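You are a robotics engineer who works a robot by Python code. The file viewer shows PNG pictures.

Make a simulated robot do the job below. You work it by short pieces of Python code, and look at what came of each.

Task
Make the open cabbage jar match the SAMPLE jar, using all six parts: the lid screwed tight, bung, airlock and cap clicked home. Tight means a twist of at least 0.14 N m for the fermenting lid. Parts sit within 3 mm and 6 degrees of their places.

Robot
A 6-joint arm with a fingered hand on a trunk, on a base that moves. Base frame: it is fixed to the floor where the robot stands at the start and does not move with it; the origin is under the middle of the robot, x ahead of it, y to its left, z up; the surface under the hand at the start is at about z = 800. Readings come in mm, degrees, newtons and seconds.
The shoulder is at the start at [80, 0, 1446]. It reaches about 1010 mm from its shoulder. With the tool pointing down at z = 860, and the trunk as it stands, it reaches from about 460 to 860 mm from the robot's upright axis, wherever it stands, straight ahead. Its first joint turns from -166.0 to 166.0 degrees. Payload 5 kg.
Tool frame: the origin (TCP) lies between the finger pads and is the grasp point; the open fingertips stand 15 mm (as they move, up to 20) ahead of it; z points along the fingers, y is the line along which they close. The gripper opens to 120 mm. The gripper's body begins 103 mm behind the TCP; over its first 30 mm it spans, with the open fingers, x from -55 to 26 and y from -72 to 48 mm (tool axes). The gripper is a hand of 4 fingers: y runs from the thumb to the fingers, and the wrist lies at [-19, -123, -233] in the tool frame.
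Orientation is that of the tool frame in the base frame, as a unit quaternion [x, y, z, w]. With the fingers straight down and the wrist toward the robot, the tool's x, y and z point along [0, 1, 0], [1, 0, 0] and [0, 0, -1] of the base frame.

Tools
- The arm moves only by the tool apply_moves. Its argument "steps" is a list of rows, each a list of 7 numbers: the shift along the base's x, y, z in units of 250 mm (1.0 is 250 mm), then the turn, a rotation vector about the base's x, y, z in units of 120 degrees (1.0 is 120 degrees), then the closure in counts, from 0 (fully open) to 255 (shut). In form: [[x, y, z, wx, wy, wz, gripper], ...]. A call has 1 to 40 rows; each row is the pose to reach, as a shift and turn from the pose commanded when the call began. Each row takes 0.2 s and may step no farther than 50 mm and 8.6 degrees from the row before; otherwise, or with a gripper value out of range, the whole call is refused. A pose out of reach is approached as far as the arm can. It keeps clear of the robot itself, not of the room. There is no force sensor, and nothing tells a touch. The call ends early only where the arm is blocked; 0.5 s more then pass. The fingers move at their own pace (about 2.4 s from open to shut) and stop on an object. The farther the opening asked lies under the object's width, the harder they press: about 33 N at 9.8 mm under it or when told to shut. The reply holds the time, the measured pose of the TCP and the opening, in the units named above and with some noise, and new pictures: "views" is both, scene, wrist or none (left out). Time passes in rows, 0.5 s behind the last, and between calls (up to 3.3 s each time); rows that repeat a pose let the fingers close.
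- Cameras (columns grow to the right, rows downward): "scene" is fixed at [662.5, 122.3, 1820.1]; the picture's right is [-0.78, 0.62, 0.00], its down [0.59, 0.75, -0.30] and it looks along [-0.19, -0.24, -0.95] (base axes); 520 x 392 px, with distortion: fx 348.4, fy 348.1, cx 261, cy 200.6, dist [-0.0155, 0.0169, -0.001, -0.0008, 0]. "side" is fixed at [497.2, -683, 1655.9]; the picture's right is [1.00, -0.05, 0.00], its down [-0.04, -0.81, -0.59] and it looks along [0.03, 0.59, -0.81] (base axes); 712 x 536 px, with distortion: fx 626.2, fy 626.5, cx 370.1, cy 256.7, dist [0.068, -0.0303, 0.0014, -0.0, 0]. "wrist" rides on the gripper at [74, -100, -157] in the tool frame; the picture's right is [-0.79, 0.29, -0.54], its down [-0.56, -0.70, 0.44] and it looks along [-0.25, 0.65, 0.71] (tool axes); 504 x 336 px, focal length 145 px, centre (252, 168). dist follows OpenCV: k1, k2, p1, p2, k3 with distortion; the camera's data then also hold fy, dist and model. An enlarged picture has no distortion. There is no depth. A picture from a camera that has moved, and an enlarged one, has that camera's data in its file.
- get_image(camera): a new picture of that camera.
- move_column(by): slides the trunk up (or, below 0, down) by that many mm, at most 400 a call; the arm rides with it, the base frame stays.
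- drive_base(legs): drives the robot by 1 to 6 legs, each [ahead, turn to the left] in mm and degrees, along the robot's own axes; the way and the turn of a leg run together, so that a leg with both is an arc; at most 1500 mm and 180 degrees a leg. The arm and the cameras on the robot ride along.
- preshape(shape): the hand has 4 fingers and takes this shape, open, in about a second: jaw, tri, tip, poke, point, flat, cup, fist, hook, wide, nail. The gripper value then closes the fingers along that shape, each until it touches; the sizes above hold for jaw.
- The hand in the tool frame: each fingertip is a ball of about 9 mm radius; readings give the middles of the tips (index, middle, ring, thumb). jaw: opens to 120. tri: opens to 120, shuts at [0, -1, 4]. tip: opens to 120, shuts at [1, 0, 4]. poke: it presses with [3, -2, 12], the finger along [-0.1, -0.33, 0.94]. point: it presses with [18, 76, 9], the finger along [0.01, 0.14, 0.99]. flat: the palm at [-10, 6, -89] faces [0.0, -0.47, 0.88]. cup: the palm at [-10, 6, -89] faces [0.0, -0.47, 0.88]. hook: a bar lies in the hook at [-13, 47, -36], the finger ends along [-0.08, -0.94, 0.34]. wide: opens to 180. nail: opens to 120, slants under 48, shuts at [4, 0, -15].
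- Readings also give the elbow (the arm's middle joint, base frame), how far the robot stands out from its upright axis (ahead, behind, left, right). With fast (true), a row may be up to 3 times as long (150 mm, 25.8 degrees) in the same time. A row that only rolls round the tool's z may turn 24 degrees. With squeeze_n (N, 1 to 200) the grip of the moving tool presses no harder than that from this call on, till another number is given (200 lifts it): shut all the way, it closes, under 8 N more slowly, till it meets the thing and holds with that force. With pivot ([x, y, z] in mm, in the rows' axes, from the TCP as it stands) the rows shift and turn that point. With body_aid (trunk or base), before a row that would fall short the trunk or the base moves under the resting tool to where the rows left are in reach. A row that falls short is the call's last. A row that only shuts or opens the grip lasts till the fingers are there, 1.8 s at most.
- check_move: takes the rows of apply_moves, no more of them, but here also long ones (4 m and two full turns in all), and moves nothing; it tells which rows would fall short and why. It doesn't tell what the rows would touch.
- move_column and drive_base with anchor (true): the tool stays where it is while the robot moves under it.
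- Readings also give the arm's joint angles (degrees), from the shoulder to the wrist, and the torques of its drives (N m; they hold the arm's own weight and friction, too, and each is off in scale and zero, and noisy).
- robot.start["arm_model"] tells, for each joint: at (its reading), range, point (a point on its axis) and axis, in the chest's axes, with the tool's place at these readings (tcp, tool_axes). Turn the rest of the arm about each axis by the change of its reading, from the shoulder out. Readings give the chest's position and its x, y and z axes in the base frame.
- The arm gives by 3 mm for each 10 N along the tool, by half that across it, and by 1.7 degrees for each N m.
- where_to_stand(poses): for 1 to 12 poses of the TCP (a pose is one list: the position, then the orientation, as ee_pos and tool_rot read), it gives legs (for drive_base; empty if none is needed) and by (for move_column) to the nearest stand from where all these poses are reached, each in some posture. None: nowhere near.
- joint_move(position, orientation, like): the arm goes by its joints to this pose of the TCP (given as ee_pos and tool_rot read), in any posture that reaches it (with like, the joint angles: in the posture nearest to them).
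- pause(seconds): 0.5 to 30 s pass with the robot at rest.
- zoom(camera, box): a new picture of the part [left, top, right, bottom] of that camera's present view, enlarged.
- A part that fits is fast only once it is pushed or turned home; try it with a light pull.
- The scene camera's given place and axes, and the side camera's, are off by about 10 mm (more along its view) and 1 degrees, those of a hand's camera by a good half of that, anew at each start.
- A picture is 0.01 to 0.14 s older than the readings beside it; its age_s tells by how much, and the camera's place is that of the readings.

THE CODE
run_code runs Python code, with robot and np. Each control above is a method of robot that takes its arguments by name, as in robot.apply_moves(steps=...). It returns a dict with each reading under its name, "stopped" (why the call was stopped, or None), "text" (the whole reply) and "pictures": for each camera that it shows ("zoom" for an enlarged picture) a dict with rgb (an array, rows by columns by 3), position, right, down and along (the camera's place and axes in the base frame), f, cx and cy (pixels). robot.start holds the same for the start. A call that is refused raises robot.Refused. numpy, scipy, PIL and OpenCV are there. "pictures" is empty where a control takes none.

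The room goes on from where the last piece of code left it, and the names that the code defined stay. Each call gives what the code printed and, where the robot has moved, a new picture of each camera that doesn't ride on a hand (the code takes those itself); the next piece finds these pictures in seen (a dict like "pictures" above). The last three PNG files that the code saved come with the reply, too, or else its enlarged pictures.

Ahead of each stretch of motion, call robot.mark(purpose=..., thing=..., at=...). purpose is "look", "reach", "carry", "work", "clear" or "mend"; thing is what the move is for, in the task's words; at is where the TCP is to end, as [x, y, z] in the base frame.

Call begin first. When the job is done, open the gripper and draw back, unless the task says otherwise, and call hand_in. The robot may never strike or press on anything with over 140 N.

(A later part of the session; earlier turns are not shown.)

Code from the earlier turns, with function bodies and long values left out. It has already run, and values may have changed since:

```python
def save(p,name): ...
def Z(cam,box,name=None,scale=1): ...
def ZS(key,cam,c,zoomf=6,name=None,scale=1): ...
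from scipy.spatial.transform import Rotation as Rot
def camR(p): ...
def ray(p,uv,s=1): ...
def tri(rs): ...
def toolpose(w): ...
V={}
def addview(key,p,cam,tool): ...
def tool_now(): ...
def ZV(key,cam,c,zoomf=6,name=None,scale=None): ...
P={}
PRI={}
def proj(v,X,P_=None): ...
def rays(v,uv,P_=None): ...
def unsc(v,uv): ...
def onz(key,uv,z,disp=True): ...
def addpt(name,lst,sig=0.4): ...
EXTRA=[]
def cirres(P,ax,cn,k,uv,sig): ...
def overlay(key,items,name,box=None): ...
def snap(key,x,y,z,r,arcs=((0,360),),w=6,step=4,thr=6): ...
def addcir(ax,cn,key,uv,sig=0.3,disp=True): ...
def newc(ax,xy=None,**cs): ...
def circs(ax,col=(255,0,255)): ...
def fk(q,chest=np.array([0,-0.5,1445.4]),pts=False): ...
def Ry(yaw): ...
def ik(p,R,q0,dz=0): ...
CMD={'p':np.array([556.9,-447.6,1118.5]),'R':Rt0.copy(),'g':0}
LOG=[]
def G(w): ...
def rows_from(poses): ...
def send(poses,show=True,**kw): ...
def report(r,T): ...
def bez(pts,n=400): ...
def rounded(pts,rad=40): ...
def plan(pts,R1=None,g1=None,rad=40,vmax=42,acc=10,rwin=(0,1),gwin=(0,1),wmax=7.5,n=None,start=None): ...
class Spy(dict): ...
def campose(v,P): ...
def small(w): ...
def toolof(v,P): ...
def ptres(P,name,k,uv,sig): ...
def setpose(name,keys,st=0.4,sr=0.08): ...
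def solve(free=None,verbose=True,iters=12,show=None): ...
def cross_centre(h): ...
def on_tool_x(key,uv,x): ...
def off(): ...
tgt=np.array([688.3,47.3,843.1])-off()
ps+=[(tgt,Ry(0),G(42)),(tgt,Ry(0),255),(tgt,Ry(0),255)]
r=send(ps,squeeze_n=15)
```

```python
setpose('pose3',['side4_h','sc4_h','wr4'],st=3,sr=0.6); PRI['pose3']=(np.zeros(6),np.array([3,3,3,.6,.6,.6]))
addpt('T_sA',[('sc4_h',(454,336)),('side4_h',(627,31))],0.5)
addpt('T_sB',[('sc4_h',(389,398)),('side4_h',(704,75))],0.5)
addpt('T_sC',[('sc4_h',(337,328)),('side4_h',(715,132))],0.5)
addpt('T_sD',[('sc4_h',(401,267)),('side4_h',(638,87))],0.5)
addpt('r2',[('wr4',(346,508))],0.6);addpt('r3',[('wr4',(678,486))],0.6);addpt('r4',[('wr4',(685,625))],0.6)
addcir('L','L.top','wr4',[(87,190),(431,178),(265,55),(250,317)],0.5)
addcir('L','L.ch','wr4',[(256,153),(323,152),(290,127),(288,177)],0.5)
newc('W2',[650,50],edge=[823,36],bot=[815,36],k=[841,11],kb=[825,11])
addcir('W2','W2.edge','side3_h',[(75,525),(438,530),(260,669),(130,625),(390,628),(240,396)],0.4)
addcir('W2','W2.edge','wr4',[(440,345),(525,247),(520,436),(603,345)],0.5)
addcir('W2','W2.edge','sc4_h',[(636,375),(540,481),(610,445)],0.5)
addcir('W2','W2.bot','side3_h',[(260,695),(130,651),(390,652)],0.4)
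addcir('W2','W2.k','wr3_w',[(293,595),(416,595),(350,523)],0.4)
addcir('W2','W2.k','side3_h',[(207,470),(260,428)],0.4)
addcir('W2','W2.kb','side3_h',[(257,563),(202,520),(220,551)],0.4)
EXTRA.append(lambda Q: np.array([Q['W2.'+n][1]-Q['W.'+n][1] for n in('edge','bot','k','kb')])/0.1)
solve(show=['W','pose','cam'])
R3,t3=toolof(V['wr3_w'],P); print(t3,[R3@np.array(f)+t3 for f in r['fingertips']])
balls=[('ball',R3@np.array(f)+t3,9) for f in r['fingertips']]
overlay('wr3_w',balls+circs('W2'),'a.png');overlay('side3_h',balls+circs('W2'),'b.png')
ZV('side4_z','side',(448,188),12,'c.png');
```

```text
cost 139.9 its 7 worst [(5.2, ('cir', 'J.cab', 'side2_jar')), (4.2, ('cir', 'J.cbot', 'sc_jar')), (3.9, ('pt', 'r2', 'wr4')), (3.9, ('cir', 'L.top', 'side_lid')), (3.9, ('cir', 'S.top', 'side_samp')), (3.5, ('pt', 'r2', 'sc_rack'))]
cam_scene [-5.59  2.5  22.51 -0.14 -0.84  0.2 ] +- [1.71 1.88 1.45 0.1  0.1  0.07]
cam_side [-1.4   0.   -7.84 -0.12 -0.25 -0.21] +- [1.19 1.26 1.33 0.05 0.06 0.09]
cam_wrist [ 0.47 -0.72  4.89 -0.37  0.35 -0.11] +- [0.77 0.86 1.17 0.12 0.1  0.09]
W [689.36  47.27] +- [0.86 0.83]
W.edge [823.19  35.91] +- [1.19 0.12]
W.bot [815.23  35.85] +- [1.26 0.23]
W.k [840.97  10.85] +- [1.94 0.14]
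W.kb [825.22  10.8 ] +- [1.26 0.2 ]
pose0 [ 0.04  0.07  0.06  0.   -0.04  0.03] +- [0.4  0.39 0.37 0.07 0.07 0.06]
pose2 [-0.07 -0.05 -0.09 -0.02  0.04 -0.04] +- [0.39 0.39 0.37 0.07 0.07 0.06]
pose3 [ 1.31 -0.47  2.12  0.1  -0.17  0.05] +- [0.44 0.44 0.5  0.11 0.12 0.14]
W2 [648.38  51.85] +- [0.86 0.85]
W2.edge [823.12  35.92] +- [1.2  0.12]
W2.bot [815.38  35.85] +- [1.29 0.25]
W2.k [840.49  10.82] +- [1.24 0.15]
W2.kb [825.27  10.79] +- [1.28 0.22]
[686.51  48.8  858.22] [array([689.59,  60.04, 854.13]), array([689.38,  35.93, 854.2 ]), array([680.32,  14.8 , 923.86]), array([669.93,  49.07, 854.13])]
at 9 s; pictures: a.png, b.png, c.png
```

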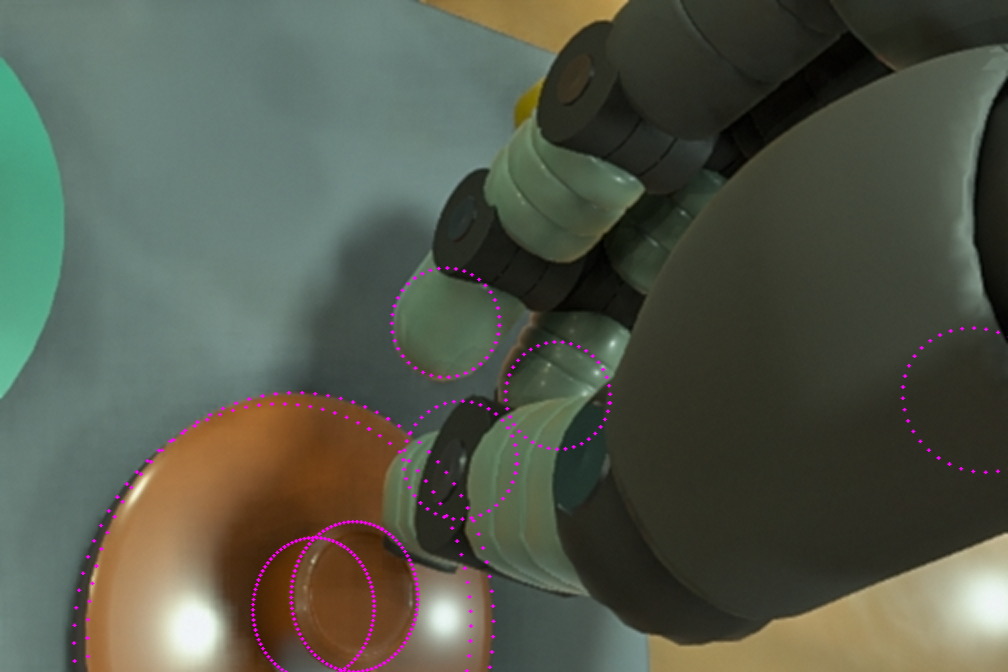

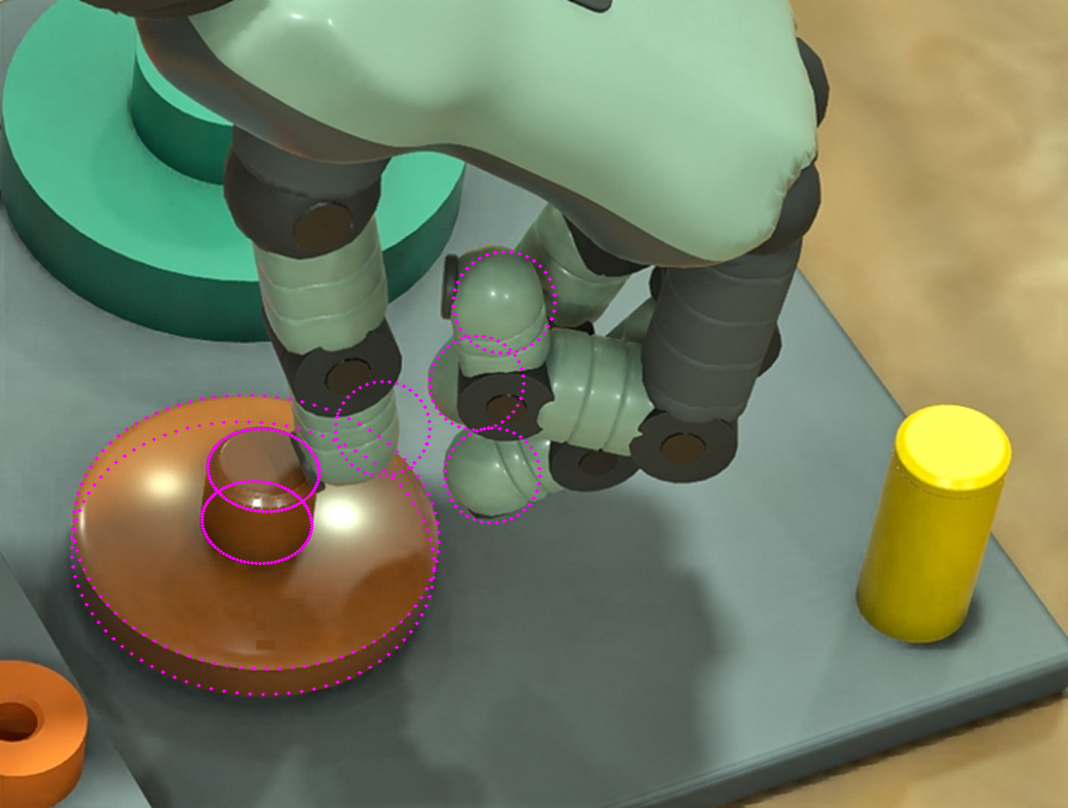

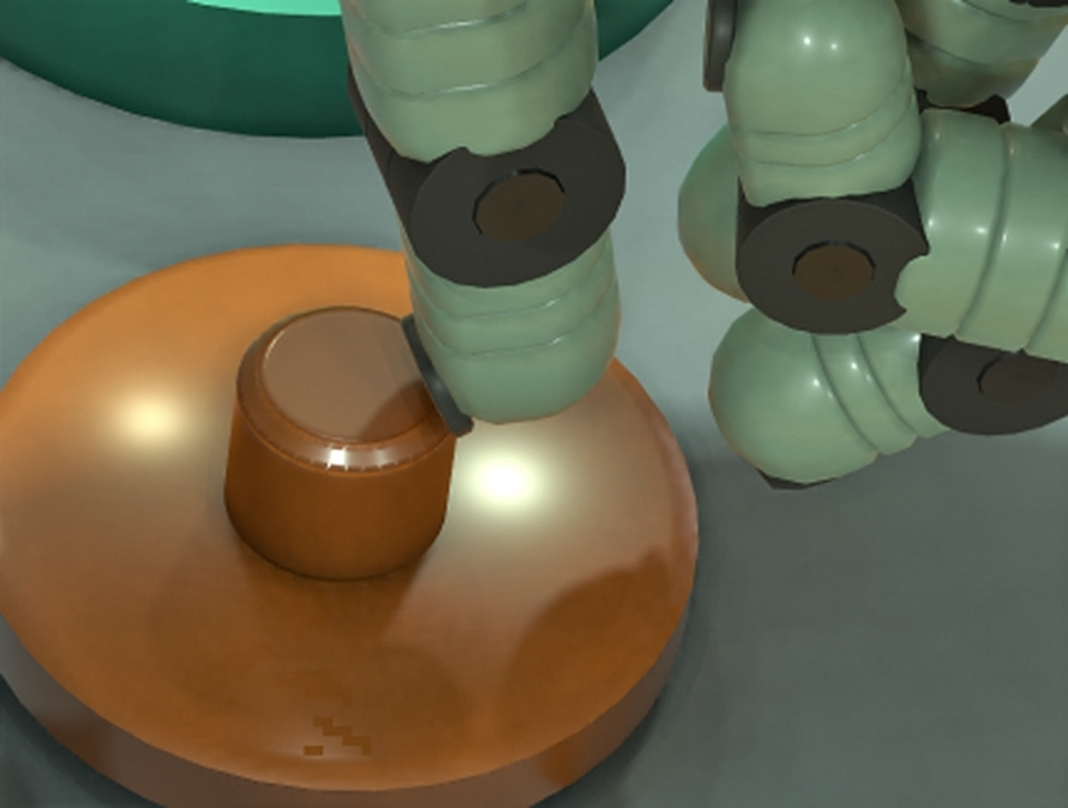

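```python
hov=np.array([646.5,52.3,880])
robot.mark(purpose='mend',thing='weight',at=list(hov))
ps=[(CMD['p']+[2,0,18],Ry(0),255),(CMD['p']+[1,0,36],Ry(0),255)]
ps+=plan([[665,50,888],hov],Ry(-25),G(46),rad=20,acc=8,start=ps[-1],gwin=(0,0.01))
ps+=[ps[-1]]
r=send(ps)
ZV('wr5_w','wrist',(235,205),3.5,'a.png');ZV('side5_h','side',(440,175),4.5,'b.png');ZV('wr5','wrist',(220,230),1.5,'c.png');
setpose('pose5',['wr5_w','side5_h','wr5'])
overlay('wr5_w',circs('W2'),'a.png');overlay('side5_h',circs('W2'),'b.png')
```

```text
t 10.8 stopped None cmd [646.5  52.3 880. ] meas [646.86  50.82 878.38] d [ 0.36 -1.48 -1.62] drot [ 0.04  0.14 -0.06] ee [645.7, 50.7, 879.5]
  w 43.6 tips [[11.0, 31.6, 4.6], [-11.3, 31.8, 5.2], [-33.6, -7.5, -65.7], [-0.5, -33.8, 4.1]] q [-10.9, 11.4, 0.0, 95.0, -21.4, -76.1, 35.5] tq [0.23, 17.83, 1.76, 11.35, -0.64, 0.93, 0.01] chest [-0.3, 0.7, 1446.1]
at 11 s; pictures: scene, side, c.png, a.png, b.png
```

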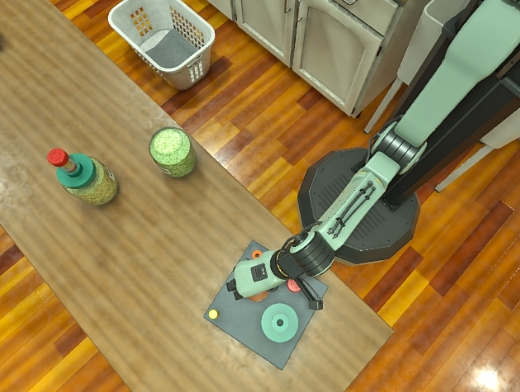

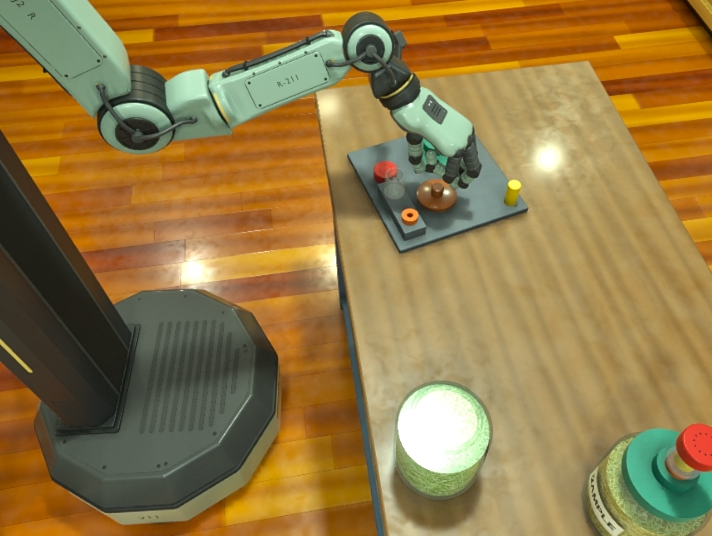

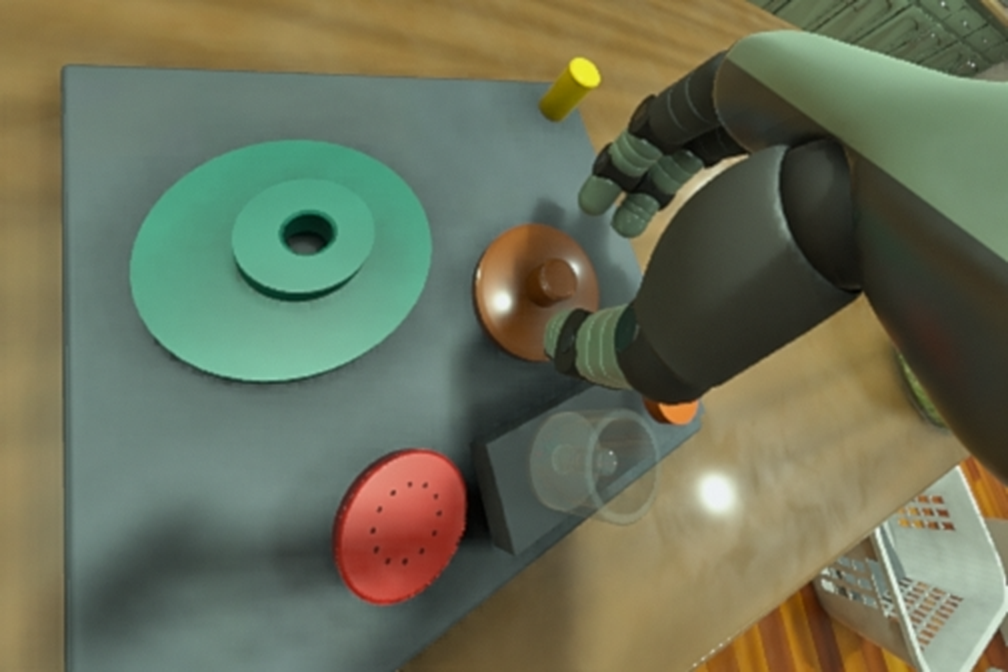

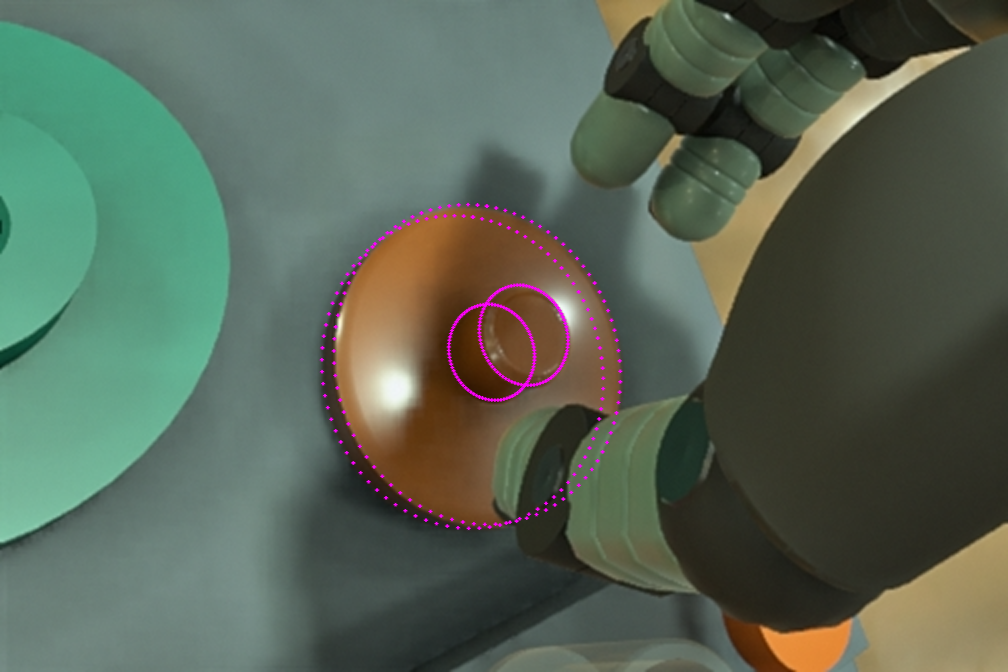

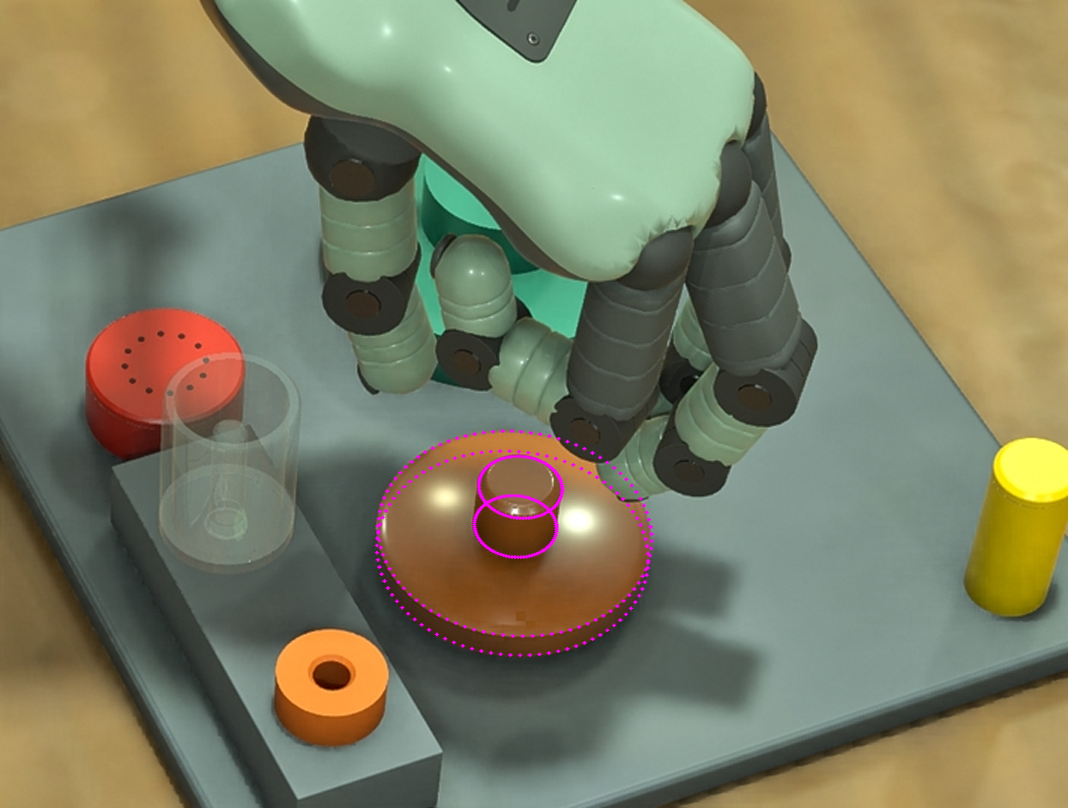

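```python
tgt=np.array([647.4,52.3,841.0])-np.array([0.6,-1.1,-1.0])
robot.mark(purpose='reach',thing='weight',at=list(tgt))
ps=plan([tgt],acc=5); ps+=[ps[-1]]
r=send(ps)
ZV('wr6_w','wrist',(252,200),4,'a.png');ZV('side6_h','side',(440,180),6,'b.png')
setpose('pose6',['wr6_w','side6_h'])
def tipballs(r,key):
    R,t=toolof(V[key],P); return [('ball',R@np.array(f)+t,9) for f in r['fingertips']]
overlay('wr6_w',circs('W2')+tipballs(r,'wr6_w'),'a.png');overlay('side6_h',circs('W2')+tipballs(r,'wr6_w'),'b.png')
```

```text
t 12.5 stopped None cmd [646.8  53.4 842. ] meas [646.97  54.05 841.66] d [ 0.17  0.65 -0.34] drot [-0.    0.24 -0.02] ee [647.2, 53.0, 841.6]
  w 43.7 tips [[11.0, 31.6, 4.6], [-11.3, 31.8, 5.2], [-33.6, -7.5, -65.7], [-0.5, -33.8, 4.1]] q [-11.1, 10.9, 0.0, 89.3, -22.1, -70.5, 37.9] tq [0.75, 17.76, 1.33, 11.53, -0.73, 1.05, -0.1] chest [-0.6, 0.8, 1446.1]
at 13 s; pictures: scene, side, a.png, b.png
```

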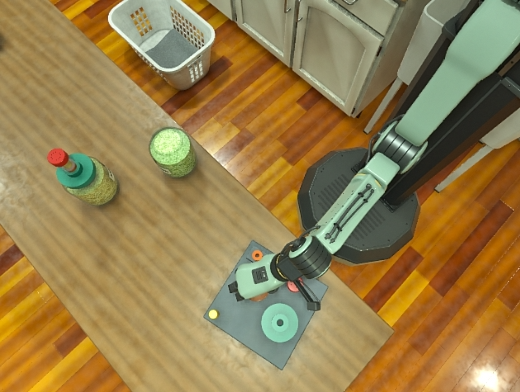

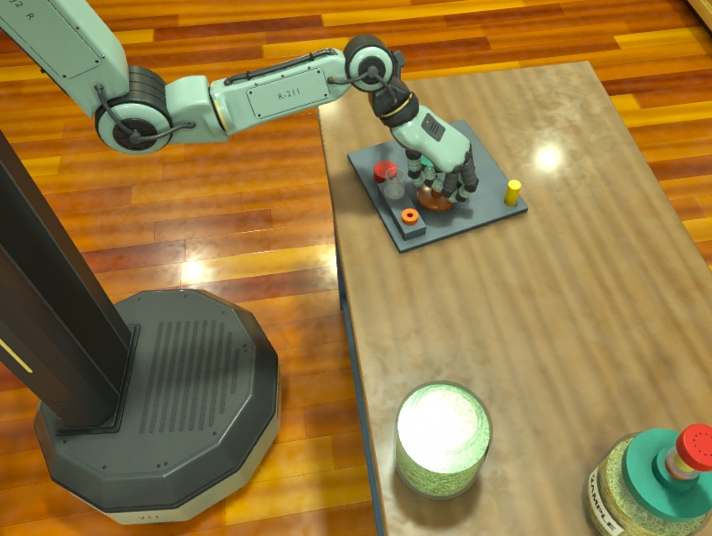

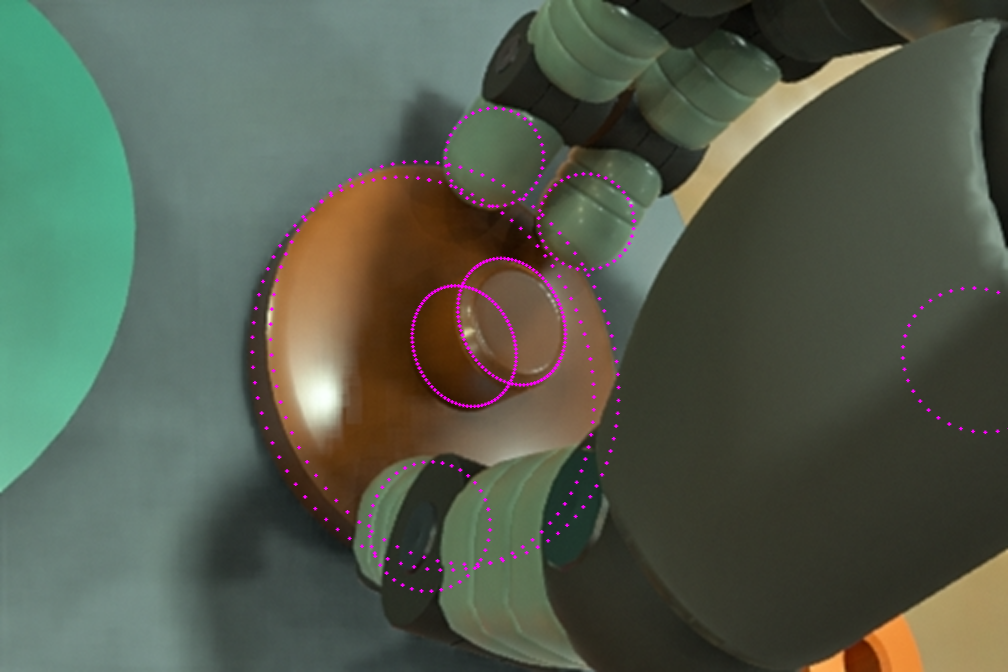

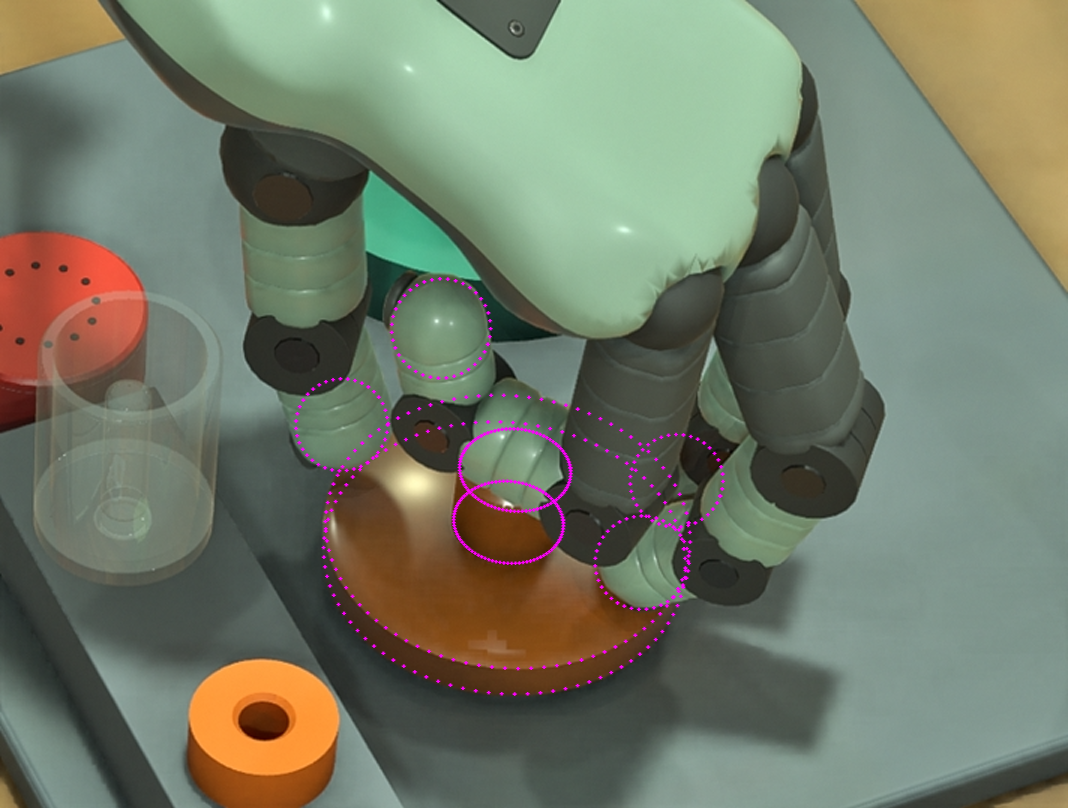

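```python
p=CMD['p']+[0.3,-1.2,-0.8]
r=send([(p,CMD['R'],G(34)),(p,CMD['R'],G(21))])
ZV('wr7_w','wrist',(252,200),4,'a.png');ZV('side7_h','side',(440,180),6,'b.png')
overlay('wr7_w',circs('W2')+tipballs(r,'wr7_w'),'a.png');overlay('side7_h',circs('W2')+tipballs(r,'wr7_w'),'b.png')
```

```text
t 13.8 stopped None cmd [647.1  52.2 841.2] meas [647.02  51.23 841.54] d [-0.08 -0.97  0.34] drot [-0.06  0.36  0.03] ee [646.4, 50.9, 840.1]
  w 21.9 tips [[10.7, 16.8, 4.1], [-11.2, 17.8, 3.6], [-32.5, -8.3, -68.9], [0.4, -17.3, 1.4]] q [-10.9, 10.9, 0.0, 89.1, -22.0, -70.2, 37.8] tq [0.73, 17.86, 1.21, 11.22, -0.85, 1.15, -0.01] chest [-0.4, 0.7, 1446.1]
at 14 s; pictures: scene, side, a.png, b.png
```

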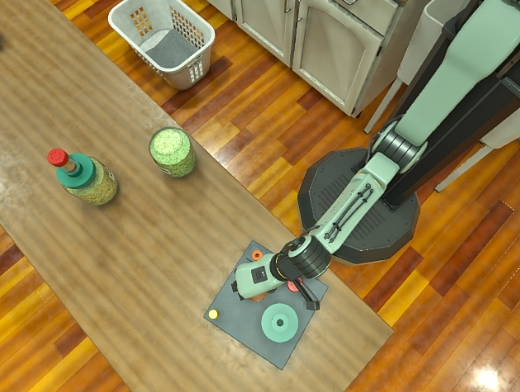

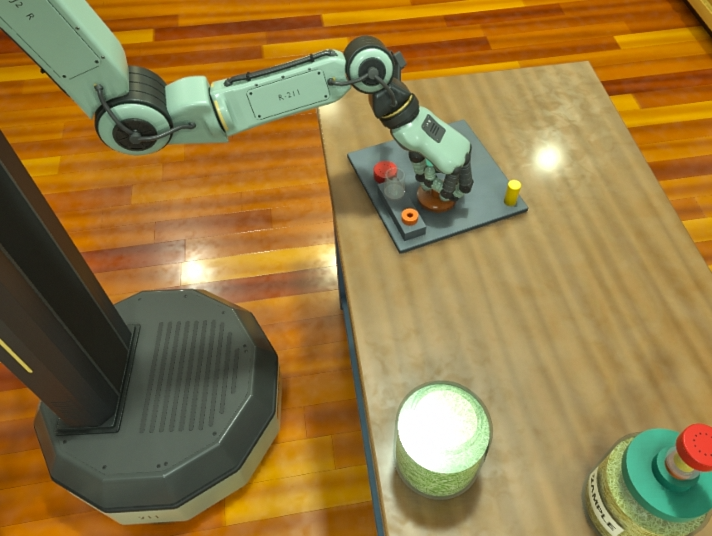

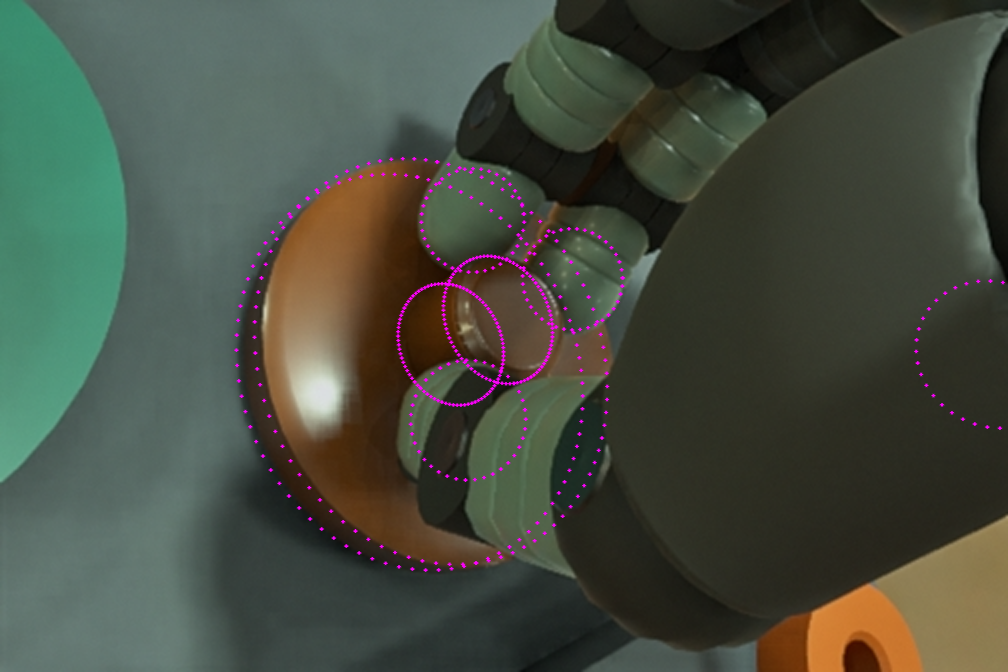

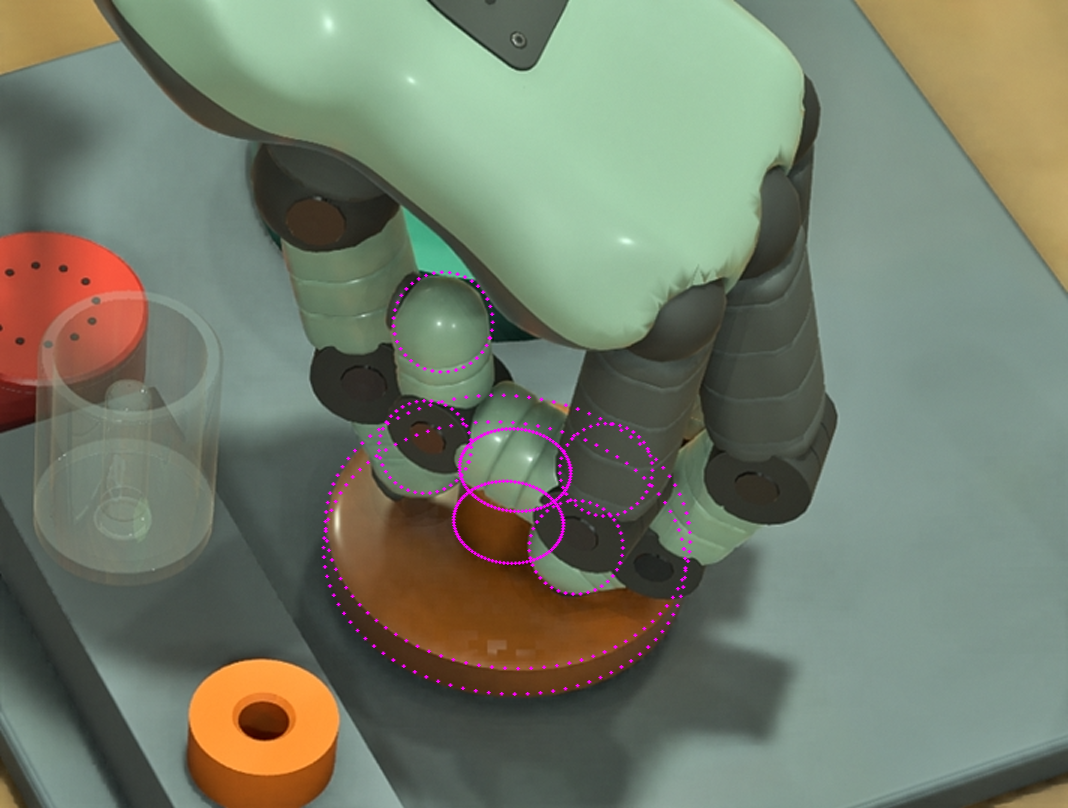

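```python
def Rt(yaw,tilt=0): return Ry(yaw)@Rot.from_euler('x',-tilt,degrees=True).as_matrix()
p=CMD['p']+[0,0.3,-1.7]; R=Rt(-25,4)
robot.mark(purpose='mend',thing='weight',at=list(p))
r=send([(CMD['p'],CMD['R'],G(31)),(p,R,G(31)),(p,R,G(31)),(p,R,G(17)),(p,R,G(17)),(p,R,G(17))],squeeze_n=6)
ZV('wr8_w','wrist',(252,200),4,'a.png');ZV('side8_h','side',(440,180),6,'b.png')
overlay('wr8_w',circs('W2')+tipballs(r,'wr8_w'),'a.png');overlay('side8_h',circs('W2')+tipballs(r,'wr8_w'),'b.png')
```

```text
t 16.7 stopped None cmd [647.1  52.5 839.5] meas [647.36  51.98 841.18] d [ 0.26 -0.52  1.68] drot [ 0.08  0.18 -0.07] ee [646.9, 52.0, 841.0]
  w 17.0 tips [[11.4, 16.2, 5.2], [-12.0, 16.6, 5.5], [-32.9, -6.7, -75.2], [0.1, -16.9, 2.9]] q [-12.1, 9.0, 0.0, 90.1, -25.4, -66.8, 40.4] tq [0.86, 14.64, 1.75, 10.27, -0.66, 0.72, -0.03] chest [-0.5, 1.7, 1445.5]
at 17 s; pictures: scene, side, a.png, b.png
```

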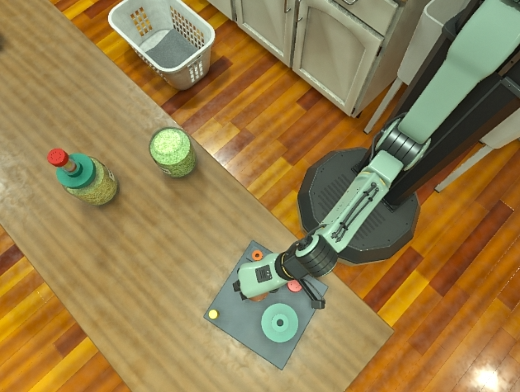

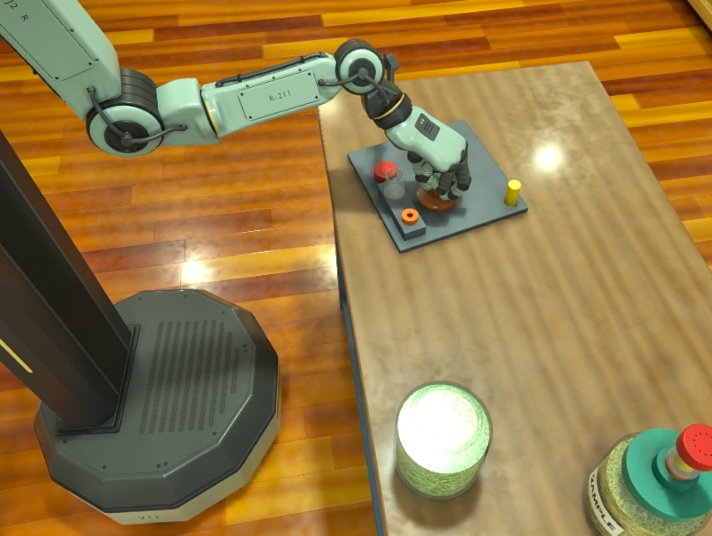

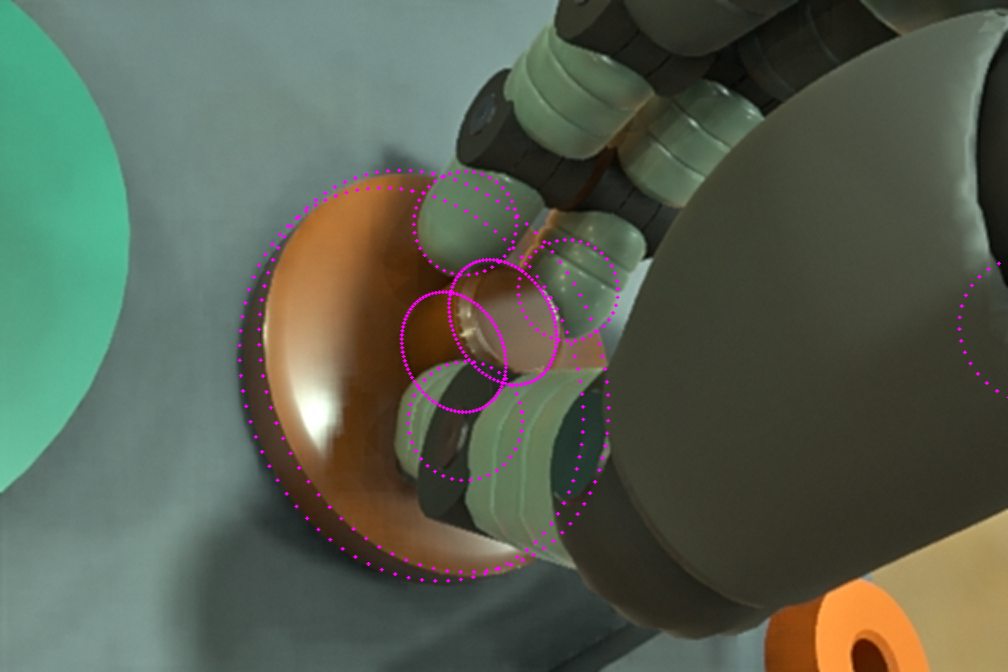

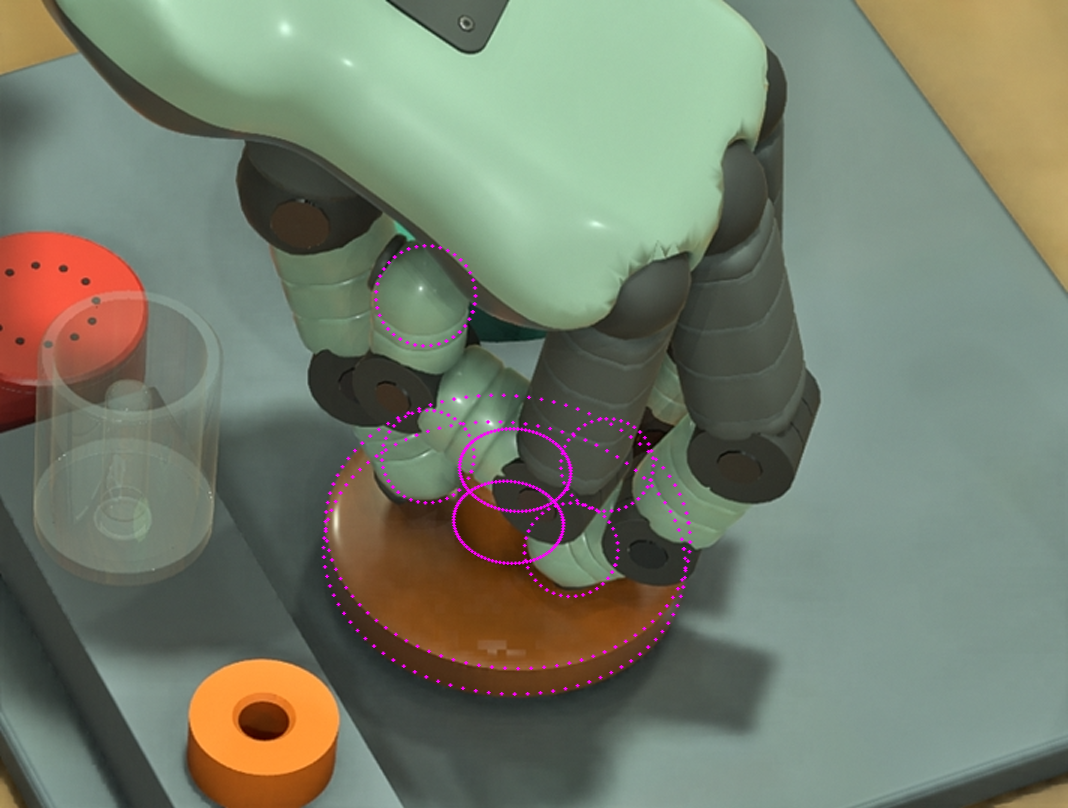

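```python
p=CMD['p']+[0,0,45]
robot.mark(purpose='carry',thing='weight',at=[599,-403,950])
r=send(plan([p],acc=5))
ZV('wr9_w','wrist',(245,200),4,'a.png');ZV('side9_h','side',(440,165),6,'b.png');ZV('sc9_h','scene',(255,285),6,'c.png');
```

```text
t 18.2 stopped None cmd [647.1  52.5 884.5] meas [647.25  53.02 884.76] d [0.15 0.52 0.26] drot [0.12 0.05 0.06] ee [647.3, 51.7, 884.5]
  w 17.7 tips [[10.7, 17.0, 5.1], [-12.0, 16.6, 5.5], [-33.2, -9.1, -66.4], [0.4, -18.7, 2.7]] q [-12.1, 9.6, 0.0, 96.6, -24.3, -73.1, 37.3] tq [0.29, 16.09, 1.38, 11.49, -0.72, 0.99, -0.06] chest [-0.1, 1.8, 1445.5]
at 18 s; pictures: scene, side, a.png, b.png, c.png
```

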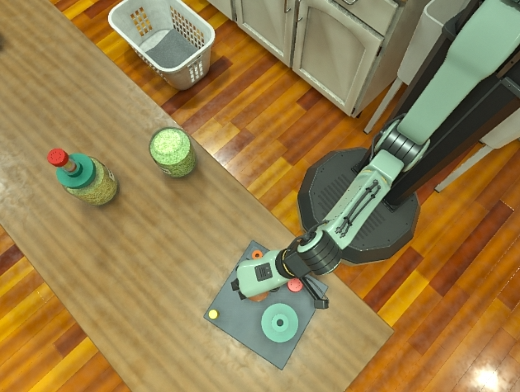

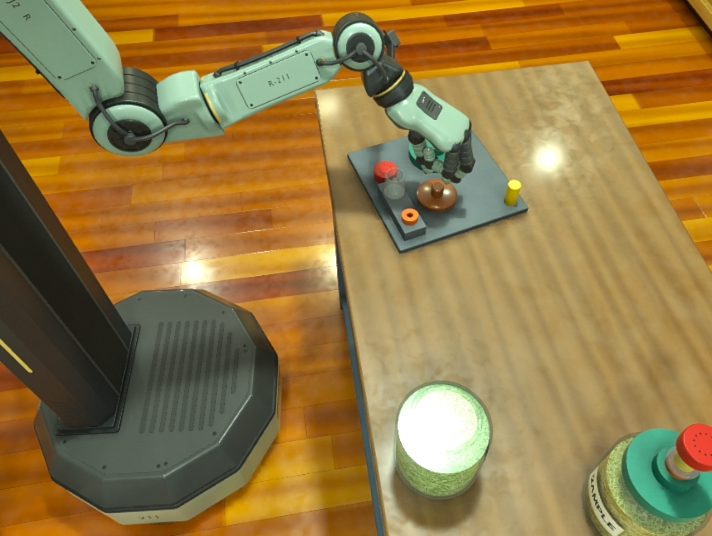

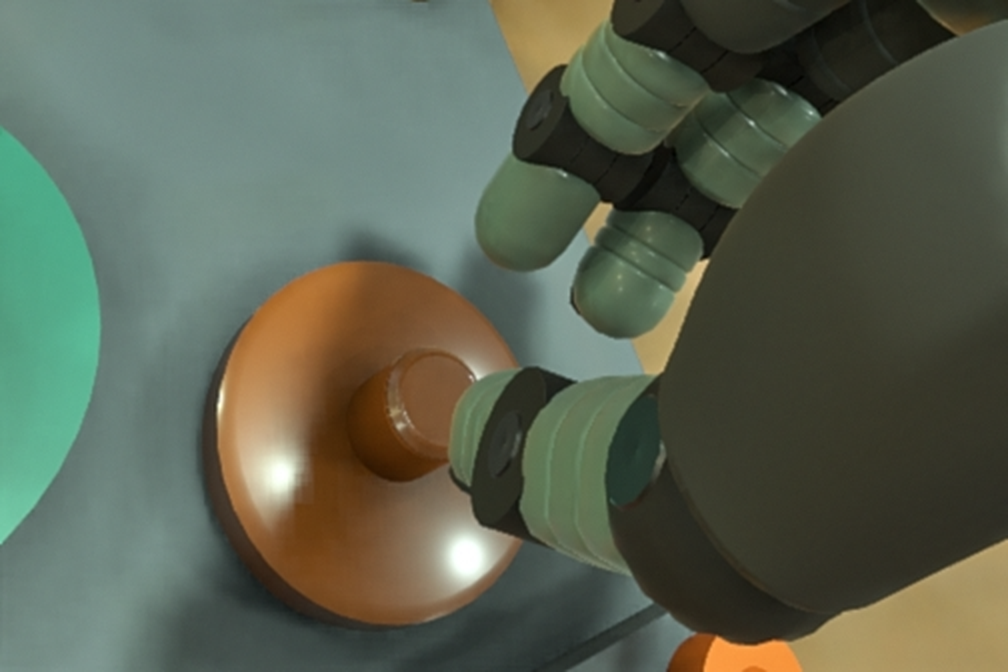

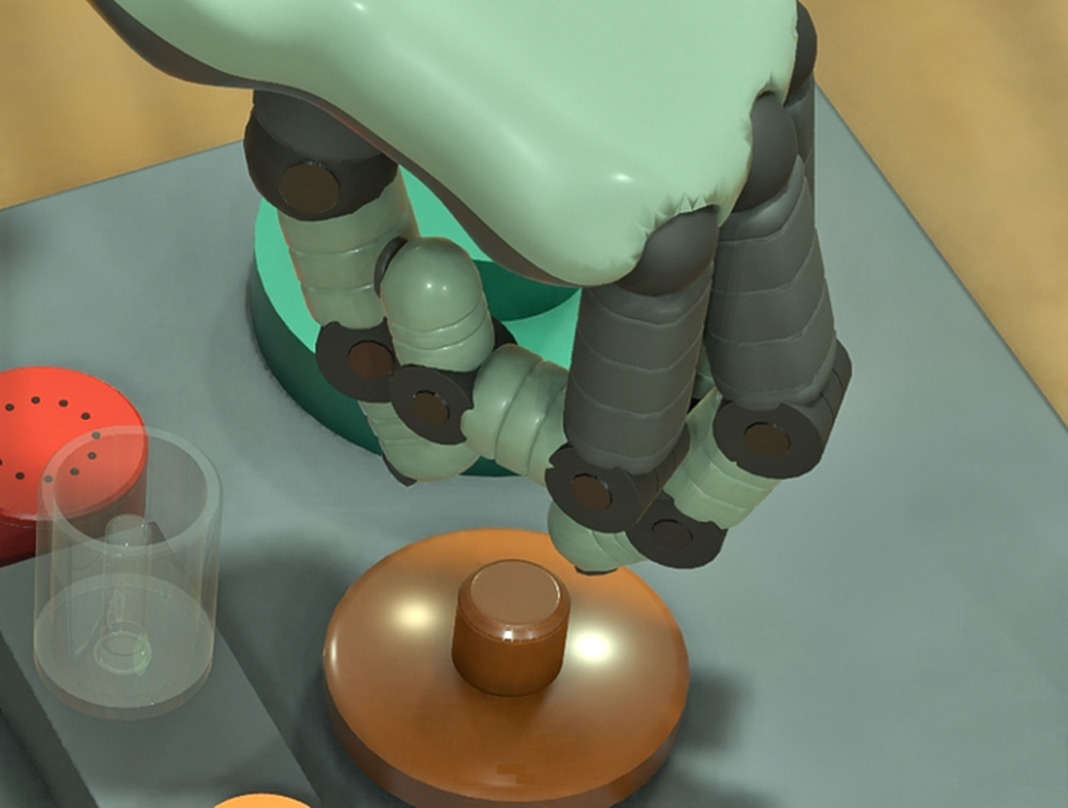

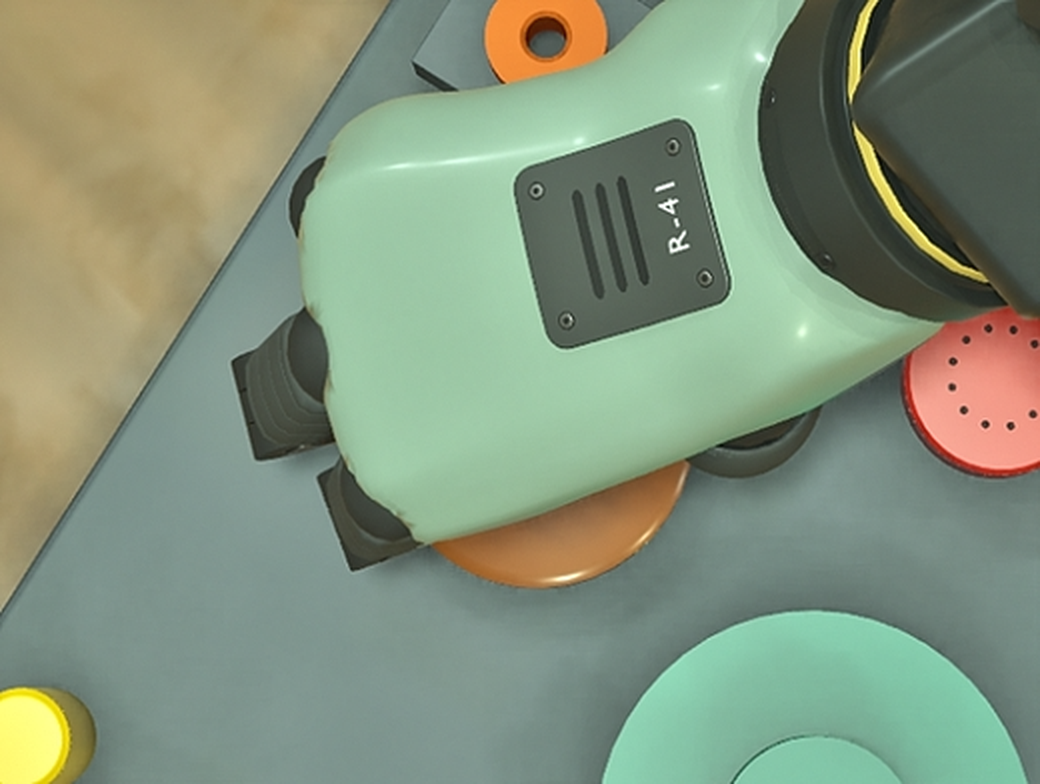

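```python
p=np.array([647.1,52.3,841.0])
robot.mark(purpose='mend',thing='weight',at=list(p))
ps=[(CMD['p'],CMD['R'],G(33))]
ps+=plan([p],acc=5,start=ps[-1]); ps+=[ps[-1]]
r=send(ps)
r=send([(p,CMD['R'],255)],squeeze_n=8)
ZV('wr10_w','wrist',(252,200),4,'a.png');ZV('side10_h','side',(440,180),6,'b.png')
overlay('wr10_w',circs('W2')+tipballs(r,'wr10_w'),'a.png');overlay('side10_h',circs('W2')+tipballs(r,'wr10_w'),'b.png')
```

```text
t 20.7 stopped None cmd [647.1  52.3 841. ] meas [647.17  52.18 842.28] d [ 0.07 -0.12  1.28] drot [0.18 0.26 0.05] ee [647.5, 52.9, 842.0]
  w 32.0 tips [[10.3, 25.9, 5.6], [-12.1, 25.9, 4.7], [-33.2, -9.1, -66.4], [0.2, -27.1, 3.9]] q [-12.0, 9.0, 0.0, 90.4, -25.3, -67.0, 40.3] tq [0.6, 15.29, 1.83, 10.83, -0.67, 0.82, -0.07] chest [-0.5, 1.7, 1445.5]
t 22.2 stopped None cmd [647.1  52.3 841. ] meas [647.49  52.06 841.38] d [ 0.39 -0.24  0.38] drot [0.14 0.25 0.04] ee [646.3, 51.9, 842.5]
  w 14.4 tips [[11.6, 16.8, 4.5], [-10.7, 16.2, 3.9], [-32.8, -7.7, -70.5], [0.3, -16.4, 2.3]] q [-12.1, 8.9, 0.0, 90.3, -25.3, -66.9, 40.3] tq [0.71, 15.7, 1.81, 11.14, -0.86, 0.97, -0.06] chest [-0.5, 1.7, 1445.5]
at 22 s; pictures: scene, side, a.png, b.png
```

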